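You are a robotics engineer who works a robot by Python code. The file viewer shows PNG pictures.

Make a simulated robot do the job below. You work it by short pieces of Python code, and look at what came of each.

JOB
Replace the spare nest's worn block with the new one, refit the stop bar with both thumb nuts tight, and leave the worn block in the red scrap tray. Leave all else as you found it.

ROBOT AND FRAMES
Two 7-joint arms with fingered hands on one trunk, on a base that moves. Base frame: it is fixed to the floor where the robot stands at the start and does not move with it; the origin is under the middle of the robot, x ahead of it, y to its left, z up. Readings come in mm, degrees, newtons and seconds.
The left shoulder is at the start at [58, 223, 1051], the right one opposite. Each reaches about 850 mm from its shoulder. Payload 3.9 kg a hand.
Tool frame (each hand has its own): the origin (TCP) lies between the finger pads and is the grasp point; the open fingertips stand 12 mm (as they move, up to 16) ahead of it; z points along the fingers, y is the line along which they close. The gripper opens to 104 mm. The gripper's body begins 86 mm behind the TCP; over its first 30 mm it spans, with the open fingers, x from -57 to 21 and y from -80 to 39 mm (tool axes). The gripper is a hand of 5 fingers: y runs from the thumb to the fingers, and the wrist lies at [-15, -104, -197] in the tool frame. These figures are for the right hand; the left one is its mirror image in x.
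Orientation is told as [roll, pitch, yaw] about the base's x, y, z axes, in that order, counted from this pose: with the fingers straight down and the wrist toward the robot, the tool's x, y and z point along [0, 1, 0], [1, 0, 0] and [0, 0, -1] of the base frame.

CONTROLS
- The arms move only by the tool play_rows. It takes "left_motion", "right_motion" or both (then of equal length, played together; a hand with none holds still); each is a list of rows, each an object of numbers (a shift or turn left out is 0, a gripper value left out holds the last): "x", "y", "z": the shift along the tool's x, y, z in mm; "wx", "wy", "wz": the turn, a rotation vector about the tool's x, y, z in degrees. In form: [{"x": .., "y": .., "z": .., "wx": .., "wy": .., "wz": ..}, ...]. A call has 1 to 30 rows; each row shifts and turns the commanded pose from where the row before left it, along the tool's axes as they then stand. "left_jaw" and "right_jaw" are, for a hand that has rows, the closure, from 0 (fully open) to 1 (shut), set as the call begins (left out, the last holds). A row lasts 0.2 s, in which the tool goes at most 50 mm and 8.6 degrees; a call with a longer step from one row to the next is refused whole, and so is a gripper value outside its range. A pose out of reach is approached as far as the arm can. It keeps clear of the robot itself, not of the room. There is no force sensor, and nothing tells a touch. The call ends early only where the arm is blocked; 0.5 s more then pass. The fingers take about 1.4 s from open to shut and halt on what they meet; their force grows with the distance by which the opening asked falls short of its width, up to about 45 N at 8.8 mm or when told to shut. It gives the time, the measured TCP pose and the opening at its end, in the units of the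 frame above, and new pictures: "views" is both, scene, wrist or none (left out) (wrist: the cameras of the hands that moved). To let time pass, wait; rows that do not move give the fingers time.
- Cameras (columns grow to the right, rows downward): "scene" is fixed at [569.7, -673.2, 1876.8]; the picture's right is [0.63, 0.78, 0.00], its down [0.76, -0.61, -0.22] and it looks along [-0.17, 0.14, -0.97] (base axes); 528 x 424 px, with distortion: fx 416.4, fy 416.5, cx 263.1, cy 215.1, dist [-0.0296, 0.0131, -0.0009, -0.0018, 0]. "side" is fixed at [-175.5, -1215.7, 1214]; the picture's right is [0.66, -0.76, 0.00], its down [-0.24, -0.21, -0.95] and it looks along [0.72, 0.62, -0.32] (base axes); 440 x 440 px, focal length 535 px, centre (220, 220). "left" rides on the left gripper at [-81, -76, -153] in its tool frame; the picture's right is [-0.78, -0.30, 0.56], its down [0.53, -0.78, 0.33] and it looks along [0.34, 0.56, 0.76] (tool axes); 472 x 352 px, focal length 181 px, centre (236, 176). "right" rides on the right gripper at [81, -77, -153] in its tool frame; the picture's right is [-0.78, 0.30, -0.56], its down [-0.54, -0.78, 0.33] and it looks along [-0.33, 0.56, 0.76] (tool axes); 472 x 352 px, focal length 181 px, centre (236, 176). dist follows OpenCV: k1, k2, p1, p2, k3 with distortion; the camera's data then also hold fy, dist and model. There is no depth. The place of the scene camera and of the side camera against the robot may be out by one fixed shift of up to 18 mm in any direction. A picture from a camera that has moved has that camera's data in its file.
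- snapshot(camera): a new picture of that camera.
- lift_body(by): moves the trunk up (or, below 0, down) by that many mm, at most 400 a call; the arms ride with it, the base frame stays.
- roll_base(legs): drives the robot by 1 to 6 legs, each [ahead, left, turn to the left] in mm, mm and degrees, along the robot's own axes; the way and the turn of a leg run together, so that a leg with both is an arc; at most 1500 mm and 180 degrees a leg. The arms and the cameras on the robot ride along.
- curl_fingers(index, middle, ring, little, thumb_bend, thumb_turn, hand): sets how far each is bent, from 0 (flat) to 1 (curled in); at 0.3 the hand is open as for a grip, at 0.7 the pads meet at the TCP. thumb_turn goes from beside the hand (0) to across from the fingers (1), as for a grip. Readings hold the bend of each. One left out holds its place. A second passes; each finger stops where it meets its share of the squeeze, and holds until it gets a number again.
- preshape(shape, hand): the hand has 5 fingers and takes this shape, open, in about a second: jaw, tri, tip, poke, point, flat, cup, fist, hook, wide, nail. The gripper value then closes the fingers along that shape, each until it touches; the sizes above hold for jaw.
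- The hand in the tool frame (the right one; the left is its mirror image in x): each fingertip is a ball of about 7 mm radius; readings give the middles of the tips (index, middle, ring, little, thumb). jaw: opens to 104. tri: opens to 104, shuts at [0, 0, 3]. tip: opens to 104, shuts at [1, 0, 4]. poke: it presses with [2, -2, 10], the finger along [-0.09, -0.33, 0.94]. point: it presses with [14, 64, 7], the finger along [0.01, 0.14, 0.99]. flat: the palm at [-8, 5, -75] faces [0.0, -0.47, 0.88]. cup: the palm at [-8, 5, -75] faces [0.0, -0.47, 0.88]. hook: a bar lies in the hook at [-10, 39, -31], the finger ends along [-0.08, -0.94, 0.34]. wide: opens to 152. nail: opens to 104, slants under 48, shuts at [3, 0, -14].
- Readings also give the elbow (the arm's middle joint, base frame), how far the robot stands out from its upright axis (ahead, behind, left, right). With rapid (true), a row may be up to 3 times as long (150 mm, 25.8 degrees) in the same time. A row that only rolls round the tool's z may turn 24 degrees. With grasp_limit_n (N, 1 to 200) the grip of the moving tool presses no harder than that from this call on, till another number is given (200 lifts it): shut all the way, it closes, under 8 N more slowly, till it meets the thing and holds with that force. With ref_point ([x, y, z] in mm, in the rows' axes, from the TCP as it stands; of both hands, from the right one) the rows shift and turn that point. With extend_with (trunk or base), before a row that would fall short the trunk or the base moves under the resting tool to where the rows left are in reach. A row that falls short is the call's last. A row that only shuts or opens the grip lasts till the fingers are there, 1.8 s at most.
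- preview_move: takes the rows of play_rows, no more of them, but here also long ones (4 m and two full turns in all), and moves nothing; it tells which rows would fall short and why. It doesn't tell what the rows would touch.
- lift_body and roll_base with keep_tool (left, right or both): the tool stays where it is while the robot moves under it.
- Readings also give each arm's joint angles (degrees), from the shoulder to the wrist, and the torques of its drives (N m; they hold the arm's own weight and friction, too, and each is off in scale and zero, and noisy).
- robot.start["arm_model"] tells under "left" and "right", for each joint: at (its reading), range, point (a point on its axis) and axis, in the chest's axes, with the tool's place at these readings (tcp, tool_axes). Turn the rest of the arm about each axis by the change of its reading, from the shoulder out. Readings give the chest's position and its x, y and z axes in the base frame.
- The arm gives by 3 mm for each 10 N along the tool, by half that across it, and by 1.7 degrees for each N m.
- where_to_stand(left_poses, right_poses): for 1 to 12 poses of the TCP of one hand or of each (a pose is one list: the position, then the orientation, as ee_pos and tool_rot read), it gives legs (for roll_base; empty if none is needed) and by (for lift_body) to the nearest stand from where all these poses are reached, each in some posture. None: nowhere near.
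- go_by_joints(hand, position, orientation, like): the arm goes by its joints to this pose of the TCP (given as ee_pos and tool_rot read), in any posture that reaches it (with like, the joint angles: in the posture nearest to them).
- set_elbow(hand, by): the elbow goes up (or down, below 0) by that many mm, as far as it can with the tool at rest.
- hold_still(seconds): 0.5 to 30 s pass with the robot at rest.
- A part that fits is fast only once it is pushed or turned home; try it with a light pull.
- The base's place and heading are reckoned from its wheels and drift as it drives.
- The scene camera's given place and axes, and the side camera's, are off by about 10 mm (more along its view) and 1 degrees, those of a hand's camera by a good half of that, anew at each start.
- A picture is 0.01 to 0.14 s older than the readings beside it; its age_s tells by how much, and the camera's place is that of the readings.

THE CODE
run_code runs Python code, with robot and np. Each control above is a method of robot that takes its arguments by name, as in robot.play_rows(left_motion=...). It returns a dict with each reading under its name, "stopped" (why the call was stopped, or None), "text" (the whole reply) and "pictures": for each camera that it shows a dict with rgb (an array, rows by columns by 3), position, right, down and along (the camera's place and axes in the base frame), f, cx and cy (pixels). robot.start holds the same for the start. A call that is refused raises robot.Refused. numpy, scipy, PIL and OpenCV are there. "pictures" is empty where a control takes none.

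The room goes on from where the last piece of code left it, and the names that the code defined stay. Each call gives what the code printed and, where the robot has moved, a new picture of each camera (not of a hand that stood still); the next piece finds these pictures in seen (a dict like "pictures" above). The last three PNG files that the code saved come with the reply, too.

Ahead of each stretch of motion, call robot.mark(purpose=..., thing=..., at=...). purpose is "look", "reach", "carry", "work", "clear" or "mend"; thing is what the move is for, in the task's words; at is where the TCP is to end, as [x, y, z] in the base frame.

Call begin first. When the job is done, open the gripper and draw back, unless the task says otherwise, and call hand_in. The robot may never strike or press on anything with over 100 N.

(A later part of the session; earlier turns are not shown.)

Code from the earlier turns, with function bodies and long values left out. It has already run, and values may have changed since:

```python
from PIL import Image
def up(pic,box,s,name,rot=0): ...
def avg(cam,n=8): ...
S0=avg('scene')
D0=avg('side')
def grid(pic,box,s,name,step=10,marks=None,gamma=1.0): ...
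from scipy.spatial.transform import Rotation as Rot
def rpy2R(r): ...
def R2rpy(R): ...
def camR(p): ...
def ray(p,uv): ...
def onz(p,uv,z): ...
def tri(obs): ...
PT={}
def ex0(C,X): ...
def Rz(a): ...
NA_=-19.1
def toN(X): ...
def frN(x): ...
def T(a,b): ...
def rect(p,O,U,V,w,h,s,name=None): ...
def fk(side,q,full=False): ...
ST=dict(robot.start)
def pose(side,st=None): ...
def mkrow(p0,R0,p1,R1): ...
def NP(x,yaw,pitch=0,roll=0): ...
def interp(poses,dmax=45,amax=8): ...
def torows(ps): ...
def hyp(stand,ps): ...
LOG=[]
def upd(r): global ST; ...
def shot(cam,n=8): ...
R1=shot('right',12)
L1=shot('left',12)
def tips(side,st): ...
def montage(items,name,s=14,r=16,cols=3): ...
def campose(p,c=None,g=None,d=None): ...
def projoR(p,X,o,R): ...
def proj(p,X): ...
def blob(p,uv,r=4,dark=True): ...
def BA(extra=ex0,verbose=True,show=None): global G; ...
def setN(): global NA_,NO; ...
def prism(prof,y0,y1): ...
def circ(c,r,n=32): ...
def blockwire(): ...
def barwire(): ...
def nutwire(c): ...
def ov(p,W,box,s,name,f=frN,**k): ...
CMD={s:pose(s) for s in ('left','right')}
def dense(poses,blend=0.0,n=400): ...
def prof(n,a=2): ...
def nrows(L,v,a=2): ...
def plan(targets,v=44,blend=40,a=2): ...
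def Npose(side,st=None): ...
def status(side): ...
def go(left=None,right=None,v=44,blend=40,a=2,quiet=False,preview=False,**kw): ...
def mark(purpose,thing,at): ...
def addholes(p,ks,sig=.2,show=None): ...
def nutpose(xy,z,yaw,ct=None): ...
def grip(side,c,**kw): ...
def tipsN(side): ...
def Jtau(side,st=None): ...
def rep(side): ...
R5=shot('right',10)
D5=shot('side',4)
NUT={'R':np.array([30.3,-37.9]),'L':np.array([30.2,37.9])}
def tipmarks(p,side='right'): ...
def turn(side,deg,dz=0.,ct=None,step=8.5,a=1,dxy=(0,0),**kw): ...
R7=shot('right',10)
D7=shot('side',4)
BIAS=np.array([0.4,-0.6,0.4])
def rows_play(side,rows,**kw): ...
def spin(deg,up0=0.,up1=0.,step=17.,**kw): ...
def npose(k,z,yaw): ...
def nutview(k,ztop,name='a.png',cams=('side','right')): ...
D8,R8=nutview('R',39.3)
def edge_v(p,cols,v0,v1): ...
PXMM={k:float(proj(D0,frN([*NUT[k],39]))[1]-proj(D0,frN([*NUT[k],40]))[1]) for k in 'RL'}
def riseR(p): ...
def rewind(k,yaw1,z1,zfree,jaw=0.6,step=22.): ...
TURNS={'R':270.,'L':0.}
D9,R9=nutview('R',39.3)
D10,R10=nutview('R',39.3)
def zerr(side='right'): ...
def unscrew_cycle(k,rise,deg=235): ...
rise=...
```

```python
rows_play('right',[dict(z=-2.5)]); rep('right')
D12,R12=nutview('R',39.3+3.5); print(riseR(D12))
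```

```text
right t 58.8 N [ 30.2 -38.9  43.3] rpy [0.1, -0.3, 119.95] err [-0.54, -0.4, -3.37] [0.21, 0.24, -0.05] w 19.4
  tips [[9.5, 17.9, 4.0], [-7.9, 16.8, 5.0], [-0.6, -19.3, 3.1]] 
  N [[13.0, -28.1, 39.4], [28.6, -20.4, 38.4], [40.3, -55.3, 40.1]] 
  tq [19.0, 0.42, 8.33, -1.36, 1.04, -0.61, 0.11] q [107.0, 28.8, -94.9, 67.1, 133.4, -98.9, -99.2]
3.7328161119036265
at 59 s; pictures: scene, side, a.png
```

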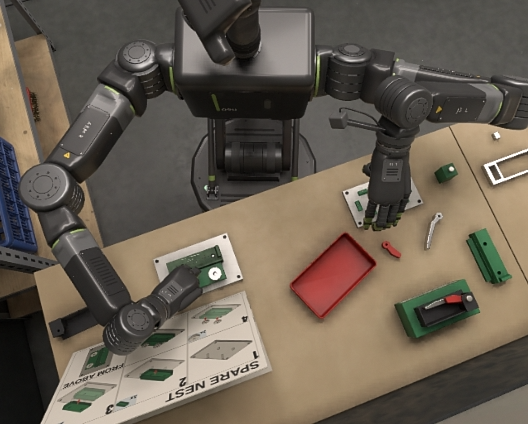

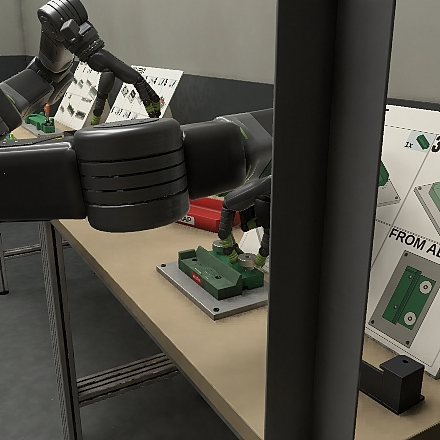

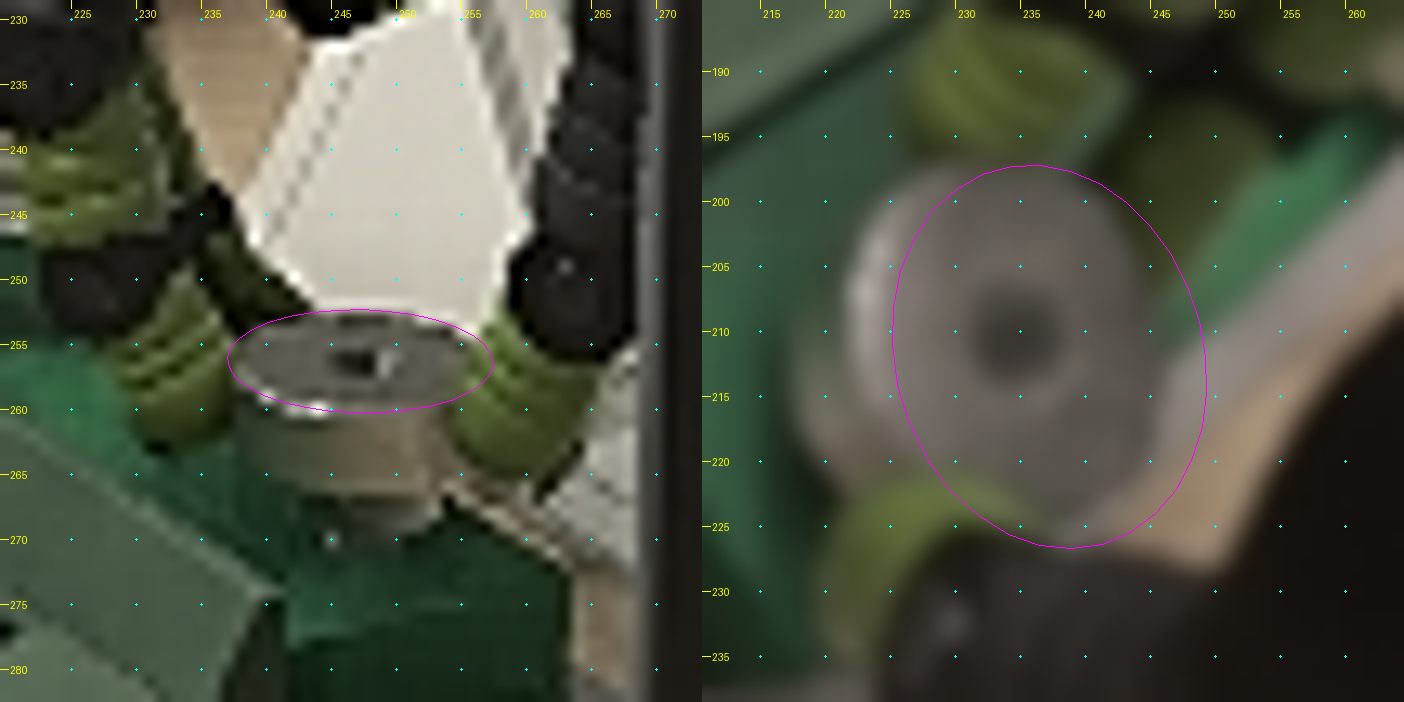

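```python
upb=np.array([np.sin(np.radians(30)),0,np.cos(np.radians(30))])
O=frN(np.array([86.5,88,-7])+upb*135)
ims=[rect(p,O,Rz(NA_)@[0,-1,0],-Rz(NA_)@upb,150,135,4.7) for p in (R7,R5,R1,L1)]
Image.fromarray(np.vstack([np.hstack(ims[:2]),np.hstack(ims[2:])])).save('a.png')
O=frN(np.array([86.5,88,-7])+upb*270)
ims=[rect(p,O,Rz(NA_)@[0,-1,0],-Rz(NA_)@upb,290,140,4.7) for p in (S0,L1)]
Image.fromarray(np.vstack(ims)).save('b.png')
```

```text
at 59 s; pictures: a.png, b.png
```

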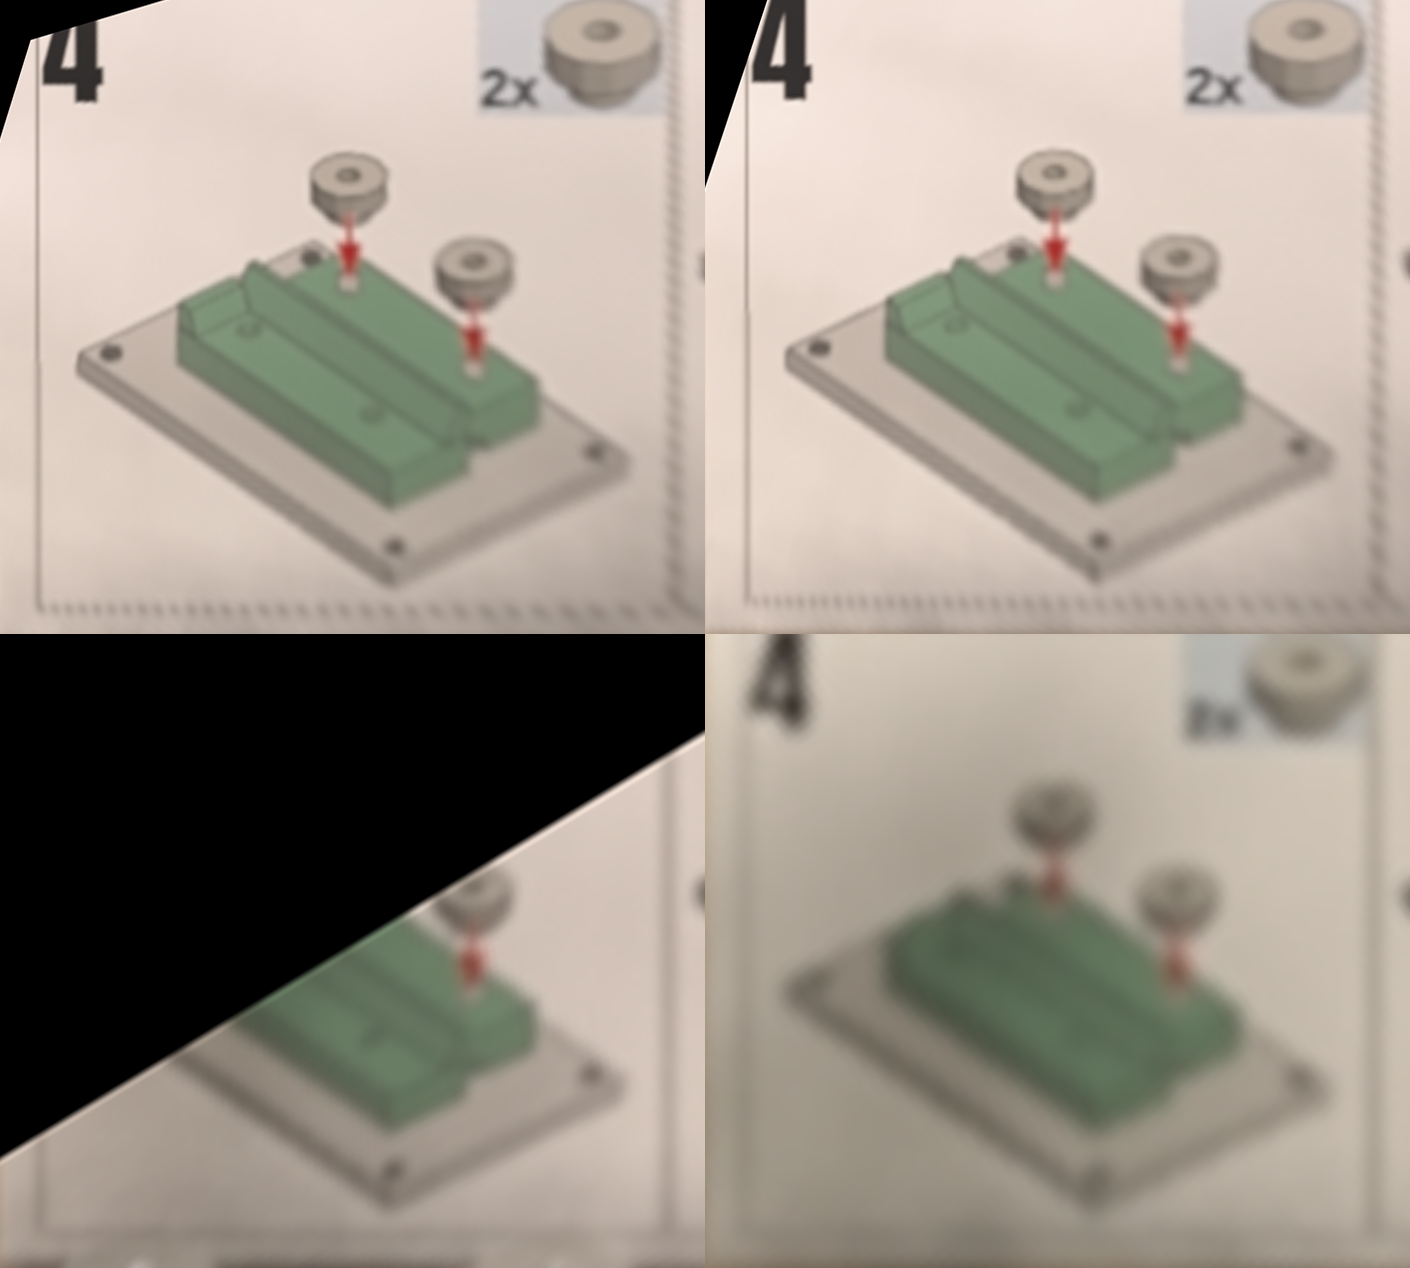

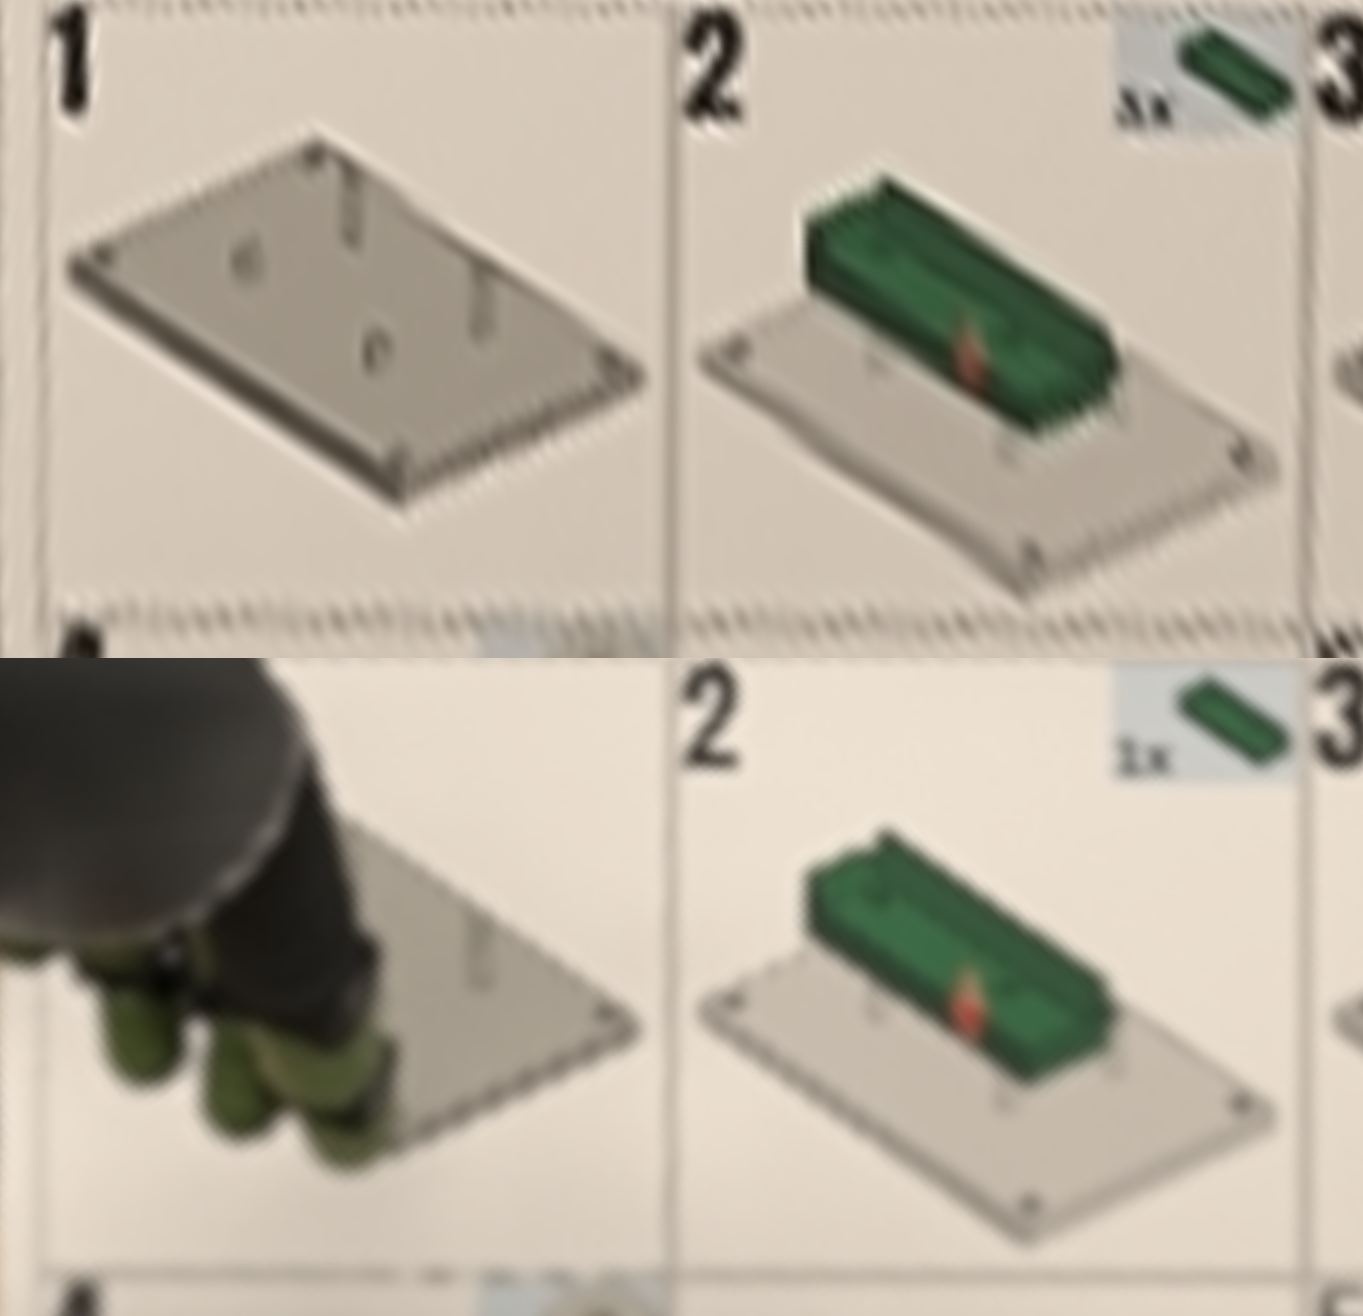

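```python
PITCH=1.25
def unscrew_cycle(k,y0=-120,y1=135):
    rise=TURNS[k]/360*PITCH
    z=max(40.3,39.3+rise-2.0)
    rewind(k,y0,z,max(45,z+1))
    grip('right',1.0,grasp_limit_n=12)
    spin(y1-y0,1.0,3.2,step=17); TURNS[k]+=y1-y0
for i in range(4):
    unscrew_cycle('R')
    Dn=shot('side',2); rise=riseR(Dn); ex=TURNS['R']/360*PITCH; print('>>',TURNS,'rise',round(rise,2),'expected',round(ex,2),'zerr',round(zerr(),2),ST['right_joint torques'])
    if rise>ex+1.8 or ST['right_width']<16: break
D11,R11=nutview('R',39.3+rise); rep('right')
```

```text
right t 63.3 N [ 30.4 -37.8  42. ] rpy [-0.2, 0.1, -120.35] err [-0.31, 0.74, 0.94] [0.19, 0.12, -0.35] w 40.2
right t 64.8 N [ 30.5 -37.9  41.7] rpy [-0.2, 0.1, -120.15] err [-0.15, 0.59, 0.64] [0.19, 0.12, -0.15] w 19.2
right t 68.8 N [ 30.5 -38.8  43. ] rpy [0.1, -0.4, 134.65] err [-0.17, -0.27, -2.26] [0.21, 0.35, -0.35] w 20.8
>> {'R': 1230.0, 'L': 0.0} rise 3.6 expected 4.27 zerr -2.26 [18.79, -0.86, 7.44, -0.75, 1.32, -0.7, 0.08]
right t 73.3 N [ 29.  -37.4  42.7] rpy [0.1, -0.2, -120.15] err [-1.71, 1.09, 0.76] [-0.22, 0.01, -0.15] w 41.5
right t 75.0 N [ 29.3 -37.8  42.5] rpy [0.0, -0.3, -120.05] err [-1.36, 0.69, 0.56] [-0.26, 0.15, -0.05] w 23.4
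right t 79.0 N [ 29.6 -37.4  43.7] rpy [0.1, -0.4, 134.65] err [-1.08, 1.11, -2.44] [0.21, 0.35, -0.35] w 21.9
>> {'R': 1485.0, 'L': 0.0} rise 5.3 expected 5.16 zerr -2.44 [18.07, -0.17, 6.78, -1.21, 0.85, -0.6, 0.1]
right t 83.5 N [ 30.3 -38.8  42.4] rpy [-0.3, -0.1, -120.35] err [-0.35, -0.33, -0.43] [0.06, 0.31, -0.35] w 40.6
right t 85.1 N [ 30.4 -38.8  42.4] rpy [-0.4, -0.1, -120.05] err [-0.26, -0.3, -0.43] [0.11, 0.4, -0.05] w 21.7
right t 89.0 N [ 28.9 -38.2  43.7] rpy [-0.1, 0.0, 134.95] err [-1.76, 0.33, -3.33] [0.07, -0.07, -0.05] w 21.2
>> {'R': 1740.0, 'L': 0.0} rise 5.13 expected 6.04 zerr -3.33 [17.9, -0.79, 7.53, -1.36, 0.87, -0.16, -0.05]
right t 93.7 N [ 29.7 -37.4  43.9] rpy [-0.1, -0.1, -120.15] err [-0.99, 1.14, 0.19] [-0.04, 0.14, -0.15] w 40.4
right t 95.4 N [ 29.8 -37.5  44.1] rpy [-0.1, -0.1, -120.15] err [-0.92, 0.95, 0.39] [-0.04, 0.14, -0.15] w 21.2
right t 99.5 N [ 28.3 -37.   48.8] rpy [0.3, -0.4, 134.65] err [-2.39, 1.49, 0.89] [0.07, 0.49, -0.34] w 21.2
>> {'R': 1995.0, 'L': 0.0} rise 10.04 expected 6.93 zerr 0.89 [16.19, -0.65, 6.0, -1.21, 0.57, -0.35, 0.07]
  tips [[9.2, 16.5, 3.4], [-9.2, 17.0, 3.3], [-1.6, -19.7, 3.4]] 
  N [[10.1, -31.7, 45.6], [22.9, -18.4, 45.6], [43.3, -49.9, 45.3]] 
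  tq [16.19, -0.65, 6.0, -1.21, 0.57, -0.35, 0.07] q [108.6, 24.1, -96.3, 62.7, 132.8, -107.4, -111.4]
at 100 s; pictures: scene, right, side, a.png
```

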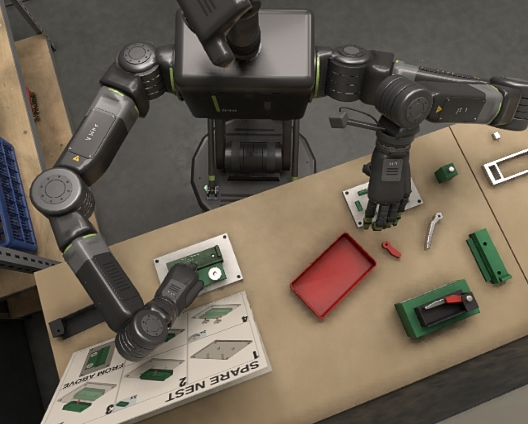

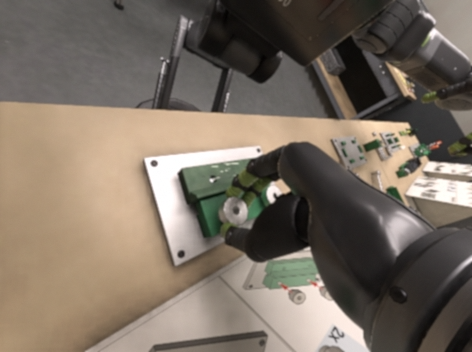

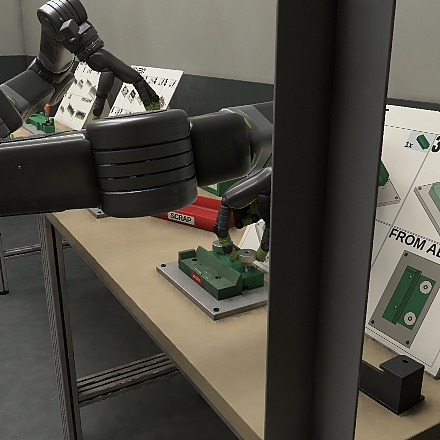

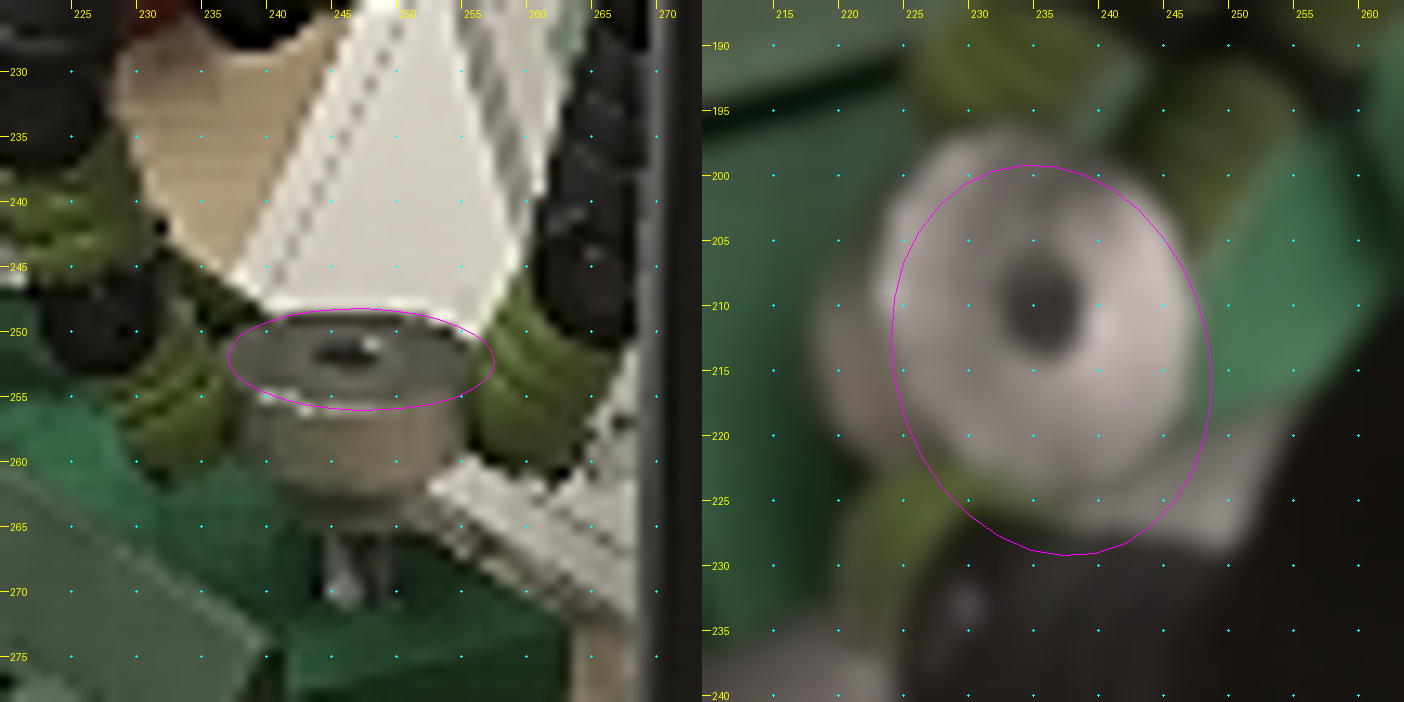

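```python
Rfree=R11; CFREE={'R':CMD['right']}
PARK={'R':np.array([15.,-142]),'L':np.array([-65.,-142])}
def ppose(k,z,yaw=135): return NP([PARK[k][0]+BIAS[0],PARK[k][1]+BIAS[1],z+BIAS[2]],yaw)
mark('carry','right thumb nut',ppose('R',9.3)[0])
go(right=[npose('R',72,135),ppose('R',60),ppose('R',13)],v=30,blend=20)
R13=shot('right',8);D13=shot('side',4);S13=shot('scene',4)
grid(R13,(120,110,340,300),6,'a.png'); ov(D13,[circ([30.3,-37.9,32],4),circ([30.3,-37.9,20],4)],(215,230,280,300),14,'b.png')
```

```text
right t 101.5 N [  15.  -142.5   13.4] rpy [0.1, -0.1, 134.75] err [-0.37, 0.07, 0.03] [0.0, 0.14, -0.25] w 20.9
at 102 s; pictures: scene, right, side, a.png, b.png
```

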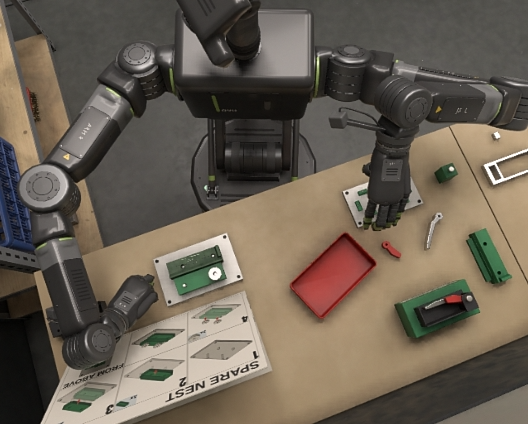

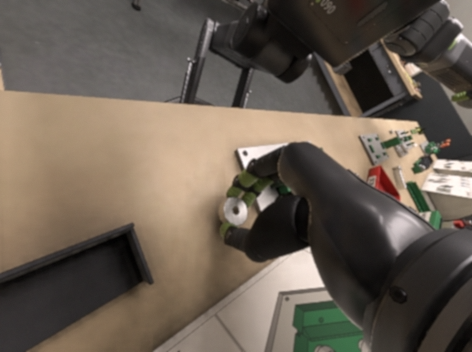

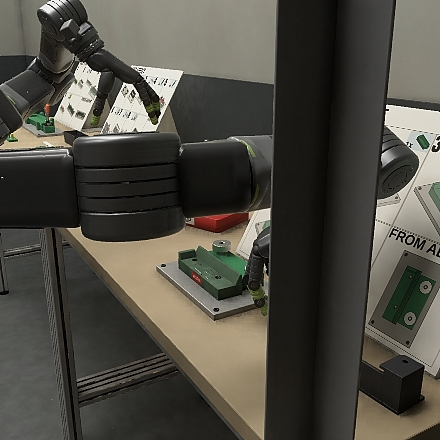

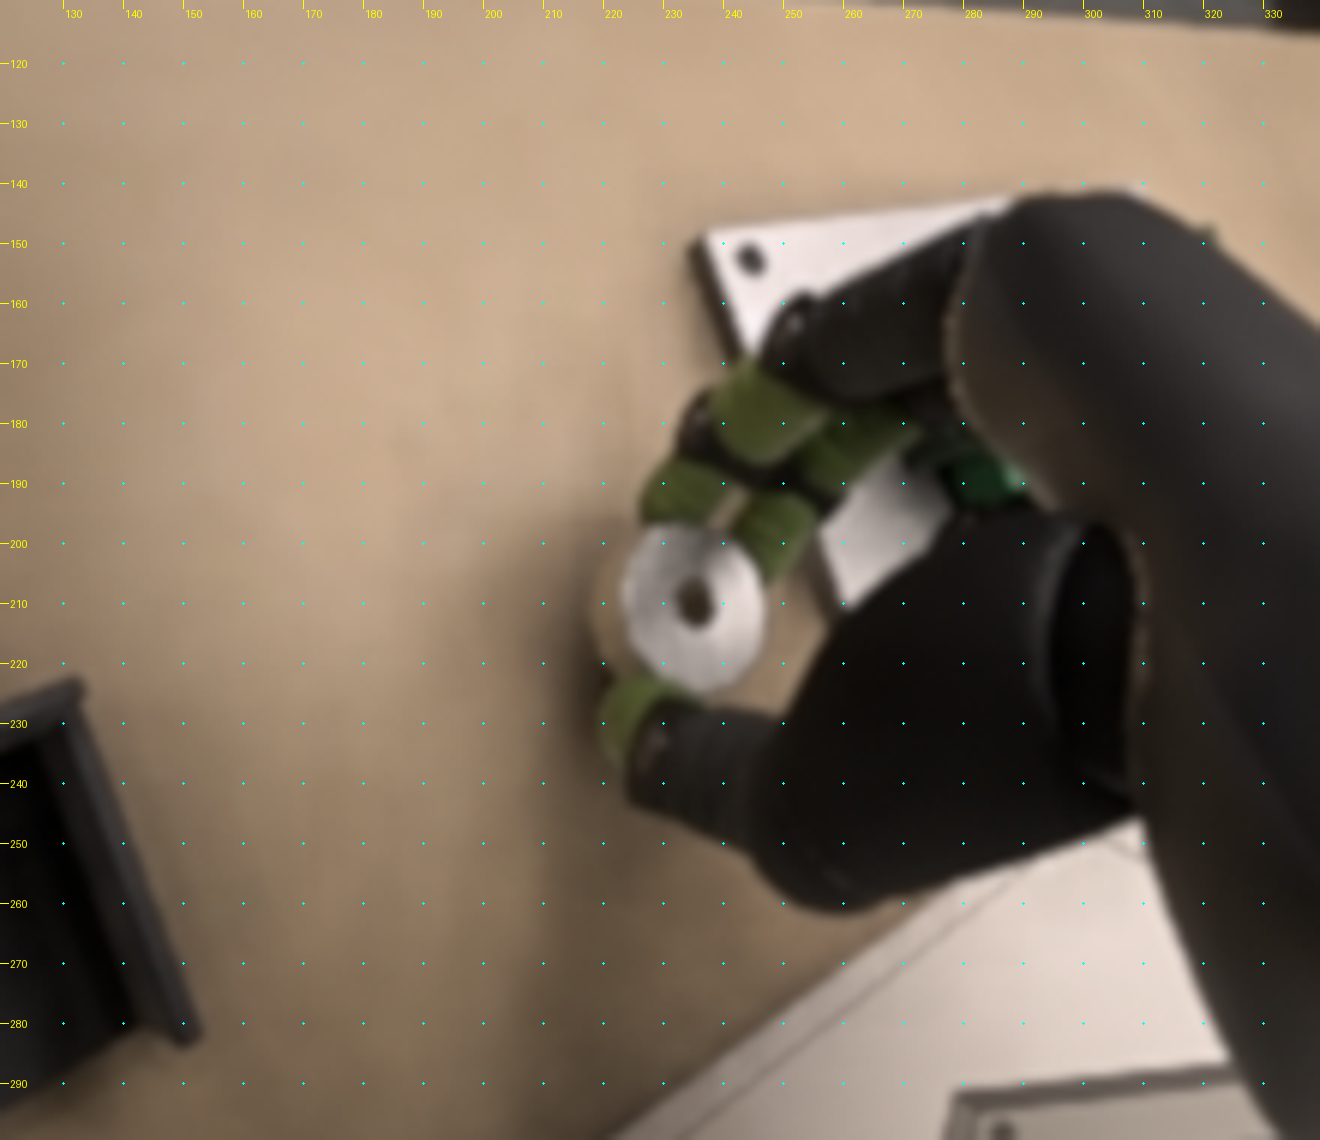

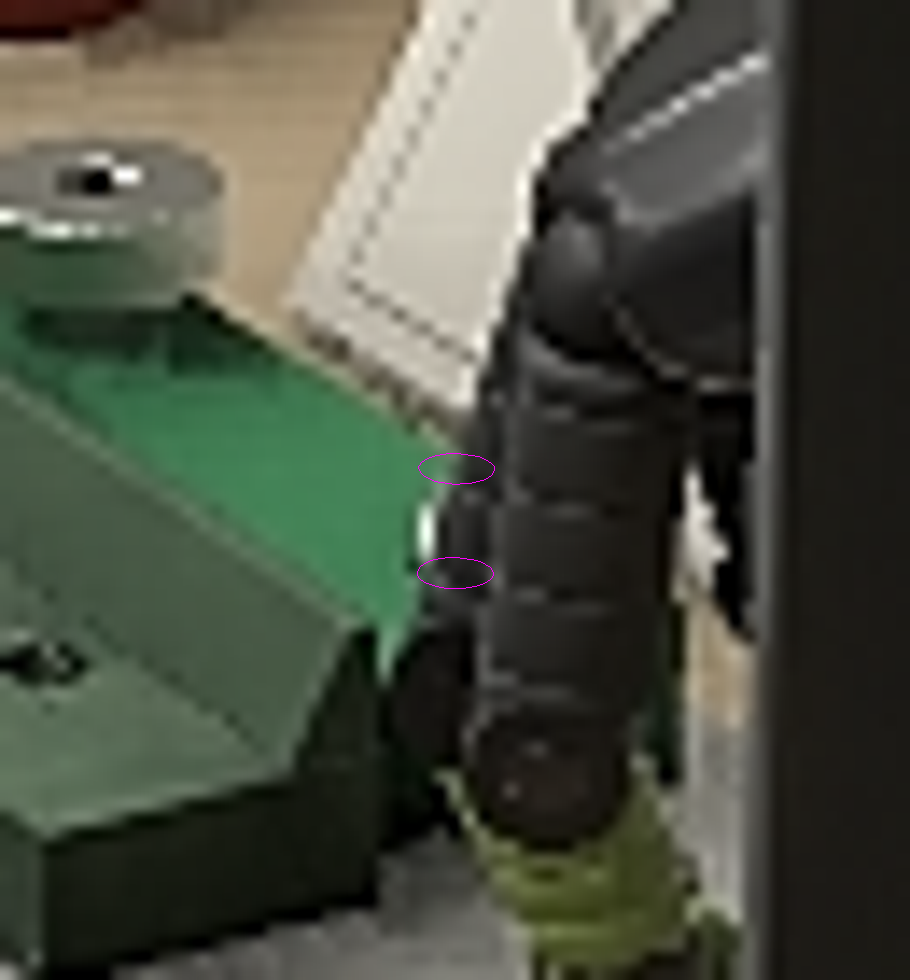

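```python
go(right=[ppose('R',8.8)],v=2.5,a=1); print(ST['right_joint torques'])
mark('clear','right thumb nut',ppose('R',60)[0])
grip('right',0.6); R14=shot('right',8)
mark('reach','left thumb nut',npose('L',37.3,-115)[0])
Rt=[ppose('R',55,130),NP([25,-60,75],40),NP([30,25,75],-60),npose('L',55,-110),npose('L',46,-115)]
go(right=Rt,v=45,preview=True)
go(right=Rt,v=95,blend=25,rapid=True); rep('right')
R15=shot('right',10);D15=shot('side',4);S15=shot('scene',4)
it=[(R14,(235,210)),(S15,proj(S15,frN([15,-142,11]))),(D15,proj(D15,frN([30,-38,30])),[proj(D15,circ(frN([30.3,-37.9,z]),4)) for z in (20,32)]),(R15,proj(R15,frN([30,38,39])),[proj(R15,frN(nutwire([*NUT['L'],39.3])[0]))])]
montage(it,'a.png',s=13,r=25,cols=2)
```

```text
right t 102.2 N [  15.  -141.8   11.1] rpy [0.1, -0.1, 134.65] err [-0.42, 0.8, 1.93] [0.0, 0.14, -0.35] w 20.9
[16.69, 0.0, 5.48, -1.18, 0.53, -0.46, -0.04]
right t 104.0 N [  14.9 -141.9   11.4] rpy [0.1, -0.1, 134.65] err [-0.48, 0.67, 2.23] [0.0, 0.14, -0.35] w 39.9
33 ['every row is in reach']
right t 108.0 N [29.4 37.8 46.2] rpy [0.0, -0.1, -115.35] err [-1.19, 0.52, -0.17] [-0.09, 0.04, -0.35] w 39.9
  tips [[8.7, 26.8, 4.5], [-9.8, 28.0, 3.9], [0.2, -29.3, 2.8]] 
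  N [[25.8, 9.9, 41.8], [8.6, 16.7, 42.4], [42.1, 64.2, 43.4]] 
  tq [14.53, 3.05, 4.13, -3.31, -0.31, -0.67, -0.04] q [131.9, 1.2, -122.5, 84.1, 116.2, -102.1, 161.0]
at 108 s; pictures: scene, right, side, a.png
```

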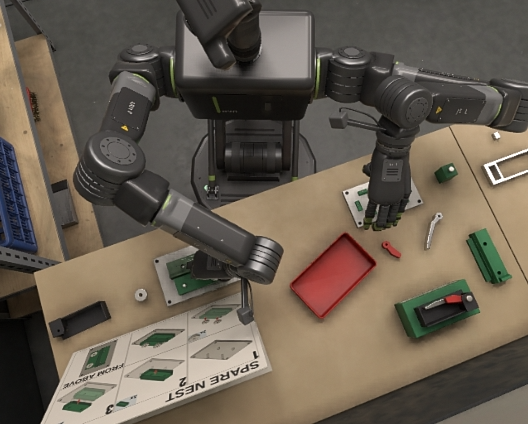

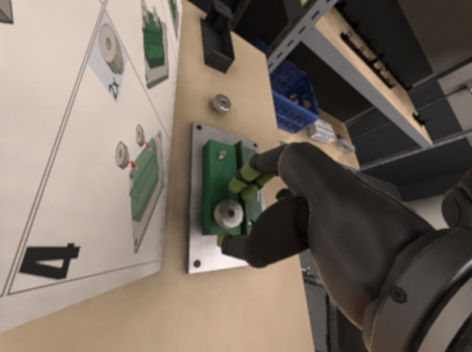

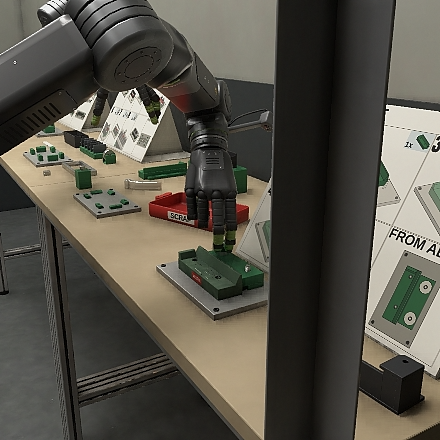

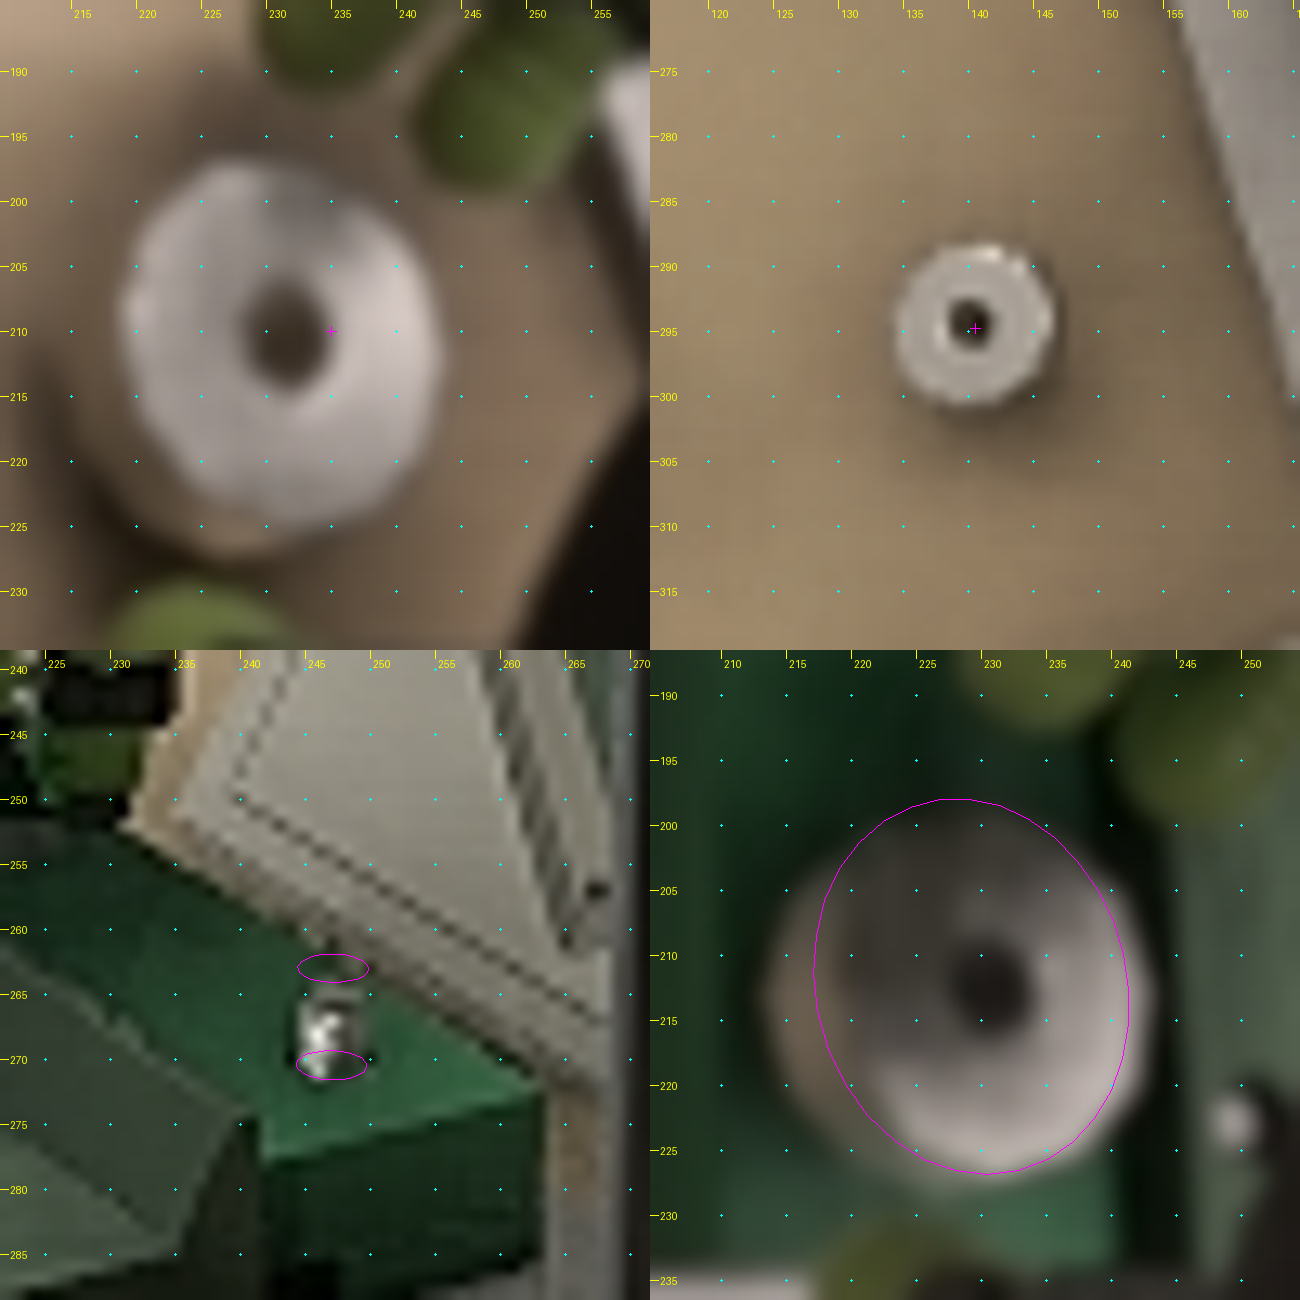

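```python
for p in (R13,R14):
    b=blob(p,proj(p,PT['NC']),4.5); b=blob(p,b,3.5); print('NC',np.round(b,2).tolist(),np.round(proj(p,PT['NC']),2).tolist(),'nut',np.round(blob(p,(233.5,210),6),2).tolist())
print('per mm lower',proj(R14,PT['NC']+[0,0,1])-proj(R14,PT['NC']))
b15=blob(R15,(222.5,102),3); bs=blob(S15,(140,294.4),3); b14=blob(R14,(231.6,210.8),6)
print(b15,bs,'nut top',toN(tri([(S15,bs),(R14,b14),(R15,b15)])),toN(tri([(S15,bs),(R14,b14)])),toN(tri([(S15,bs),(R15,b15)])))
montage([(R13,(240,195)),(R14,(240,195)),(R15,(222,102)),(R15,(222,155))],'a.png',s=7,r=50,cols=2)
for l in LOG[-6:]: print(l['t'],toN(l['right_ee_pos']),l['right_joint torques'],l['right_joint angles'],toN(l['right_elbow']),l['chest position'])
```

```text
NC [244.71, 152.87] [245.57, 154.44] nut [235.11, 209.47]
NC [246.56, 151.63] [248.22, 153.22] nut [231.47, 210.35]
per mm lower [ 0.5 -0.3]
(223.35011441647598, 101.92219679633868) (140.18924260228607, 294.37463946159596) nut top [  11.1 -144.2    5. ] [  11.4 -144.1    3.8] [  12.3 -142.9    7.1]
95.4 [ 29.8 -37.5  44.1] [15.17, 1.44, 4.59, -3.01, -0.35, -0.81, 0.04] [127.5, 11.3, -121.9, 83.8, 108.7, -105.0, 158.9] [-168.5 -106.4  332.7] [103.8, -345.2, 1056.6]
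99.5 [ 28.3 -37.   48.8] [16.19, -0.65, 6.0, -1.21, 0.57, -0.35, 0.07] [108.6, 24.1, -96.3, 62.7, 132.8, -107.4, -111.4] [-181.1 -174.6  235.1] [105.1, -346.4, 1057.1]
101.5 [  15.  -142.5   13.4] [16.39, -0.13, 5.63, -0.92, 0.58, -0.44, 0.07] [106.8, 30.4, -101.2, 54.7, 128.1, -111.5, -127.0] [-204.8 -198.3  223. ] [104.8, -346.6, 1057.5]
102.2 [  15.  -141.8   11.1] [16.69, 0.0, 5.48, -1.18, 0.53, -0.46, -0.04] [106.3, 30.5, -101.1, 54.7, 127.9, -111.2, -127.2] [-205.8 -200.   221.6] [104.9, -346.6, 1057.5]
104.0 [  14.9 -141.9   11.4] [16.66, -0.55, 5.43, -1.07, 0.51, -0.5, -0.01] [106.4, 30.5, -101.1, 54.7, 127.9, -111.3, -127.2] [-205.8 -200.   221.6] [104.8, -346.5, 1057.5]
108.0 [29.4 37.8 46.2] [14.53, 3.05, 4.13, -3.31, -0.31, -0.67, -0.04] [131.9, 1.2, -122.5, 84.1, 116.2, -102.1, 161.0] [-157.2  -48.8  352.9] [105.7, -345.0, 1053.3]
at 108 s; pictures: a.png
```

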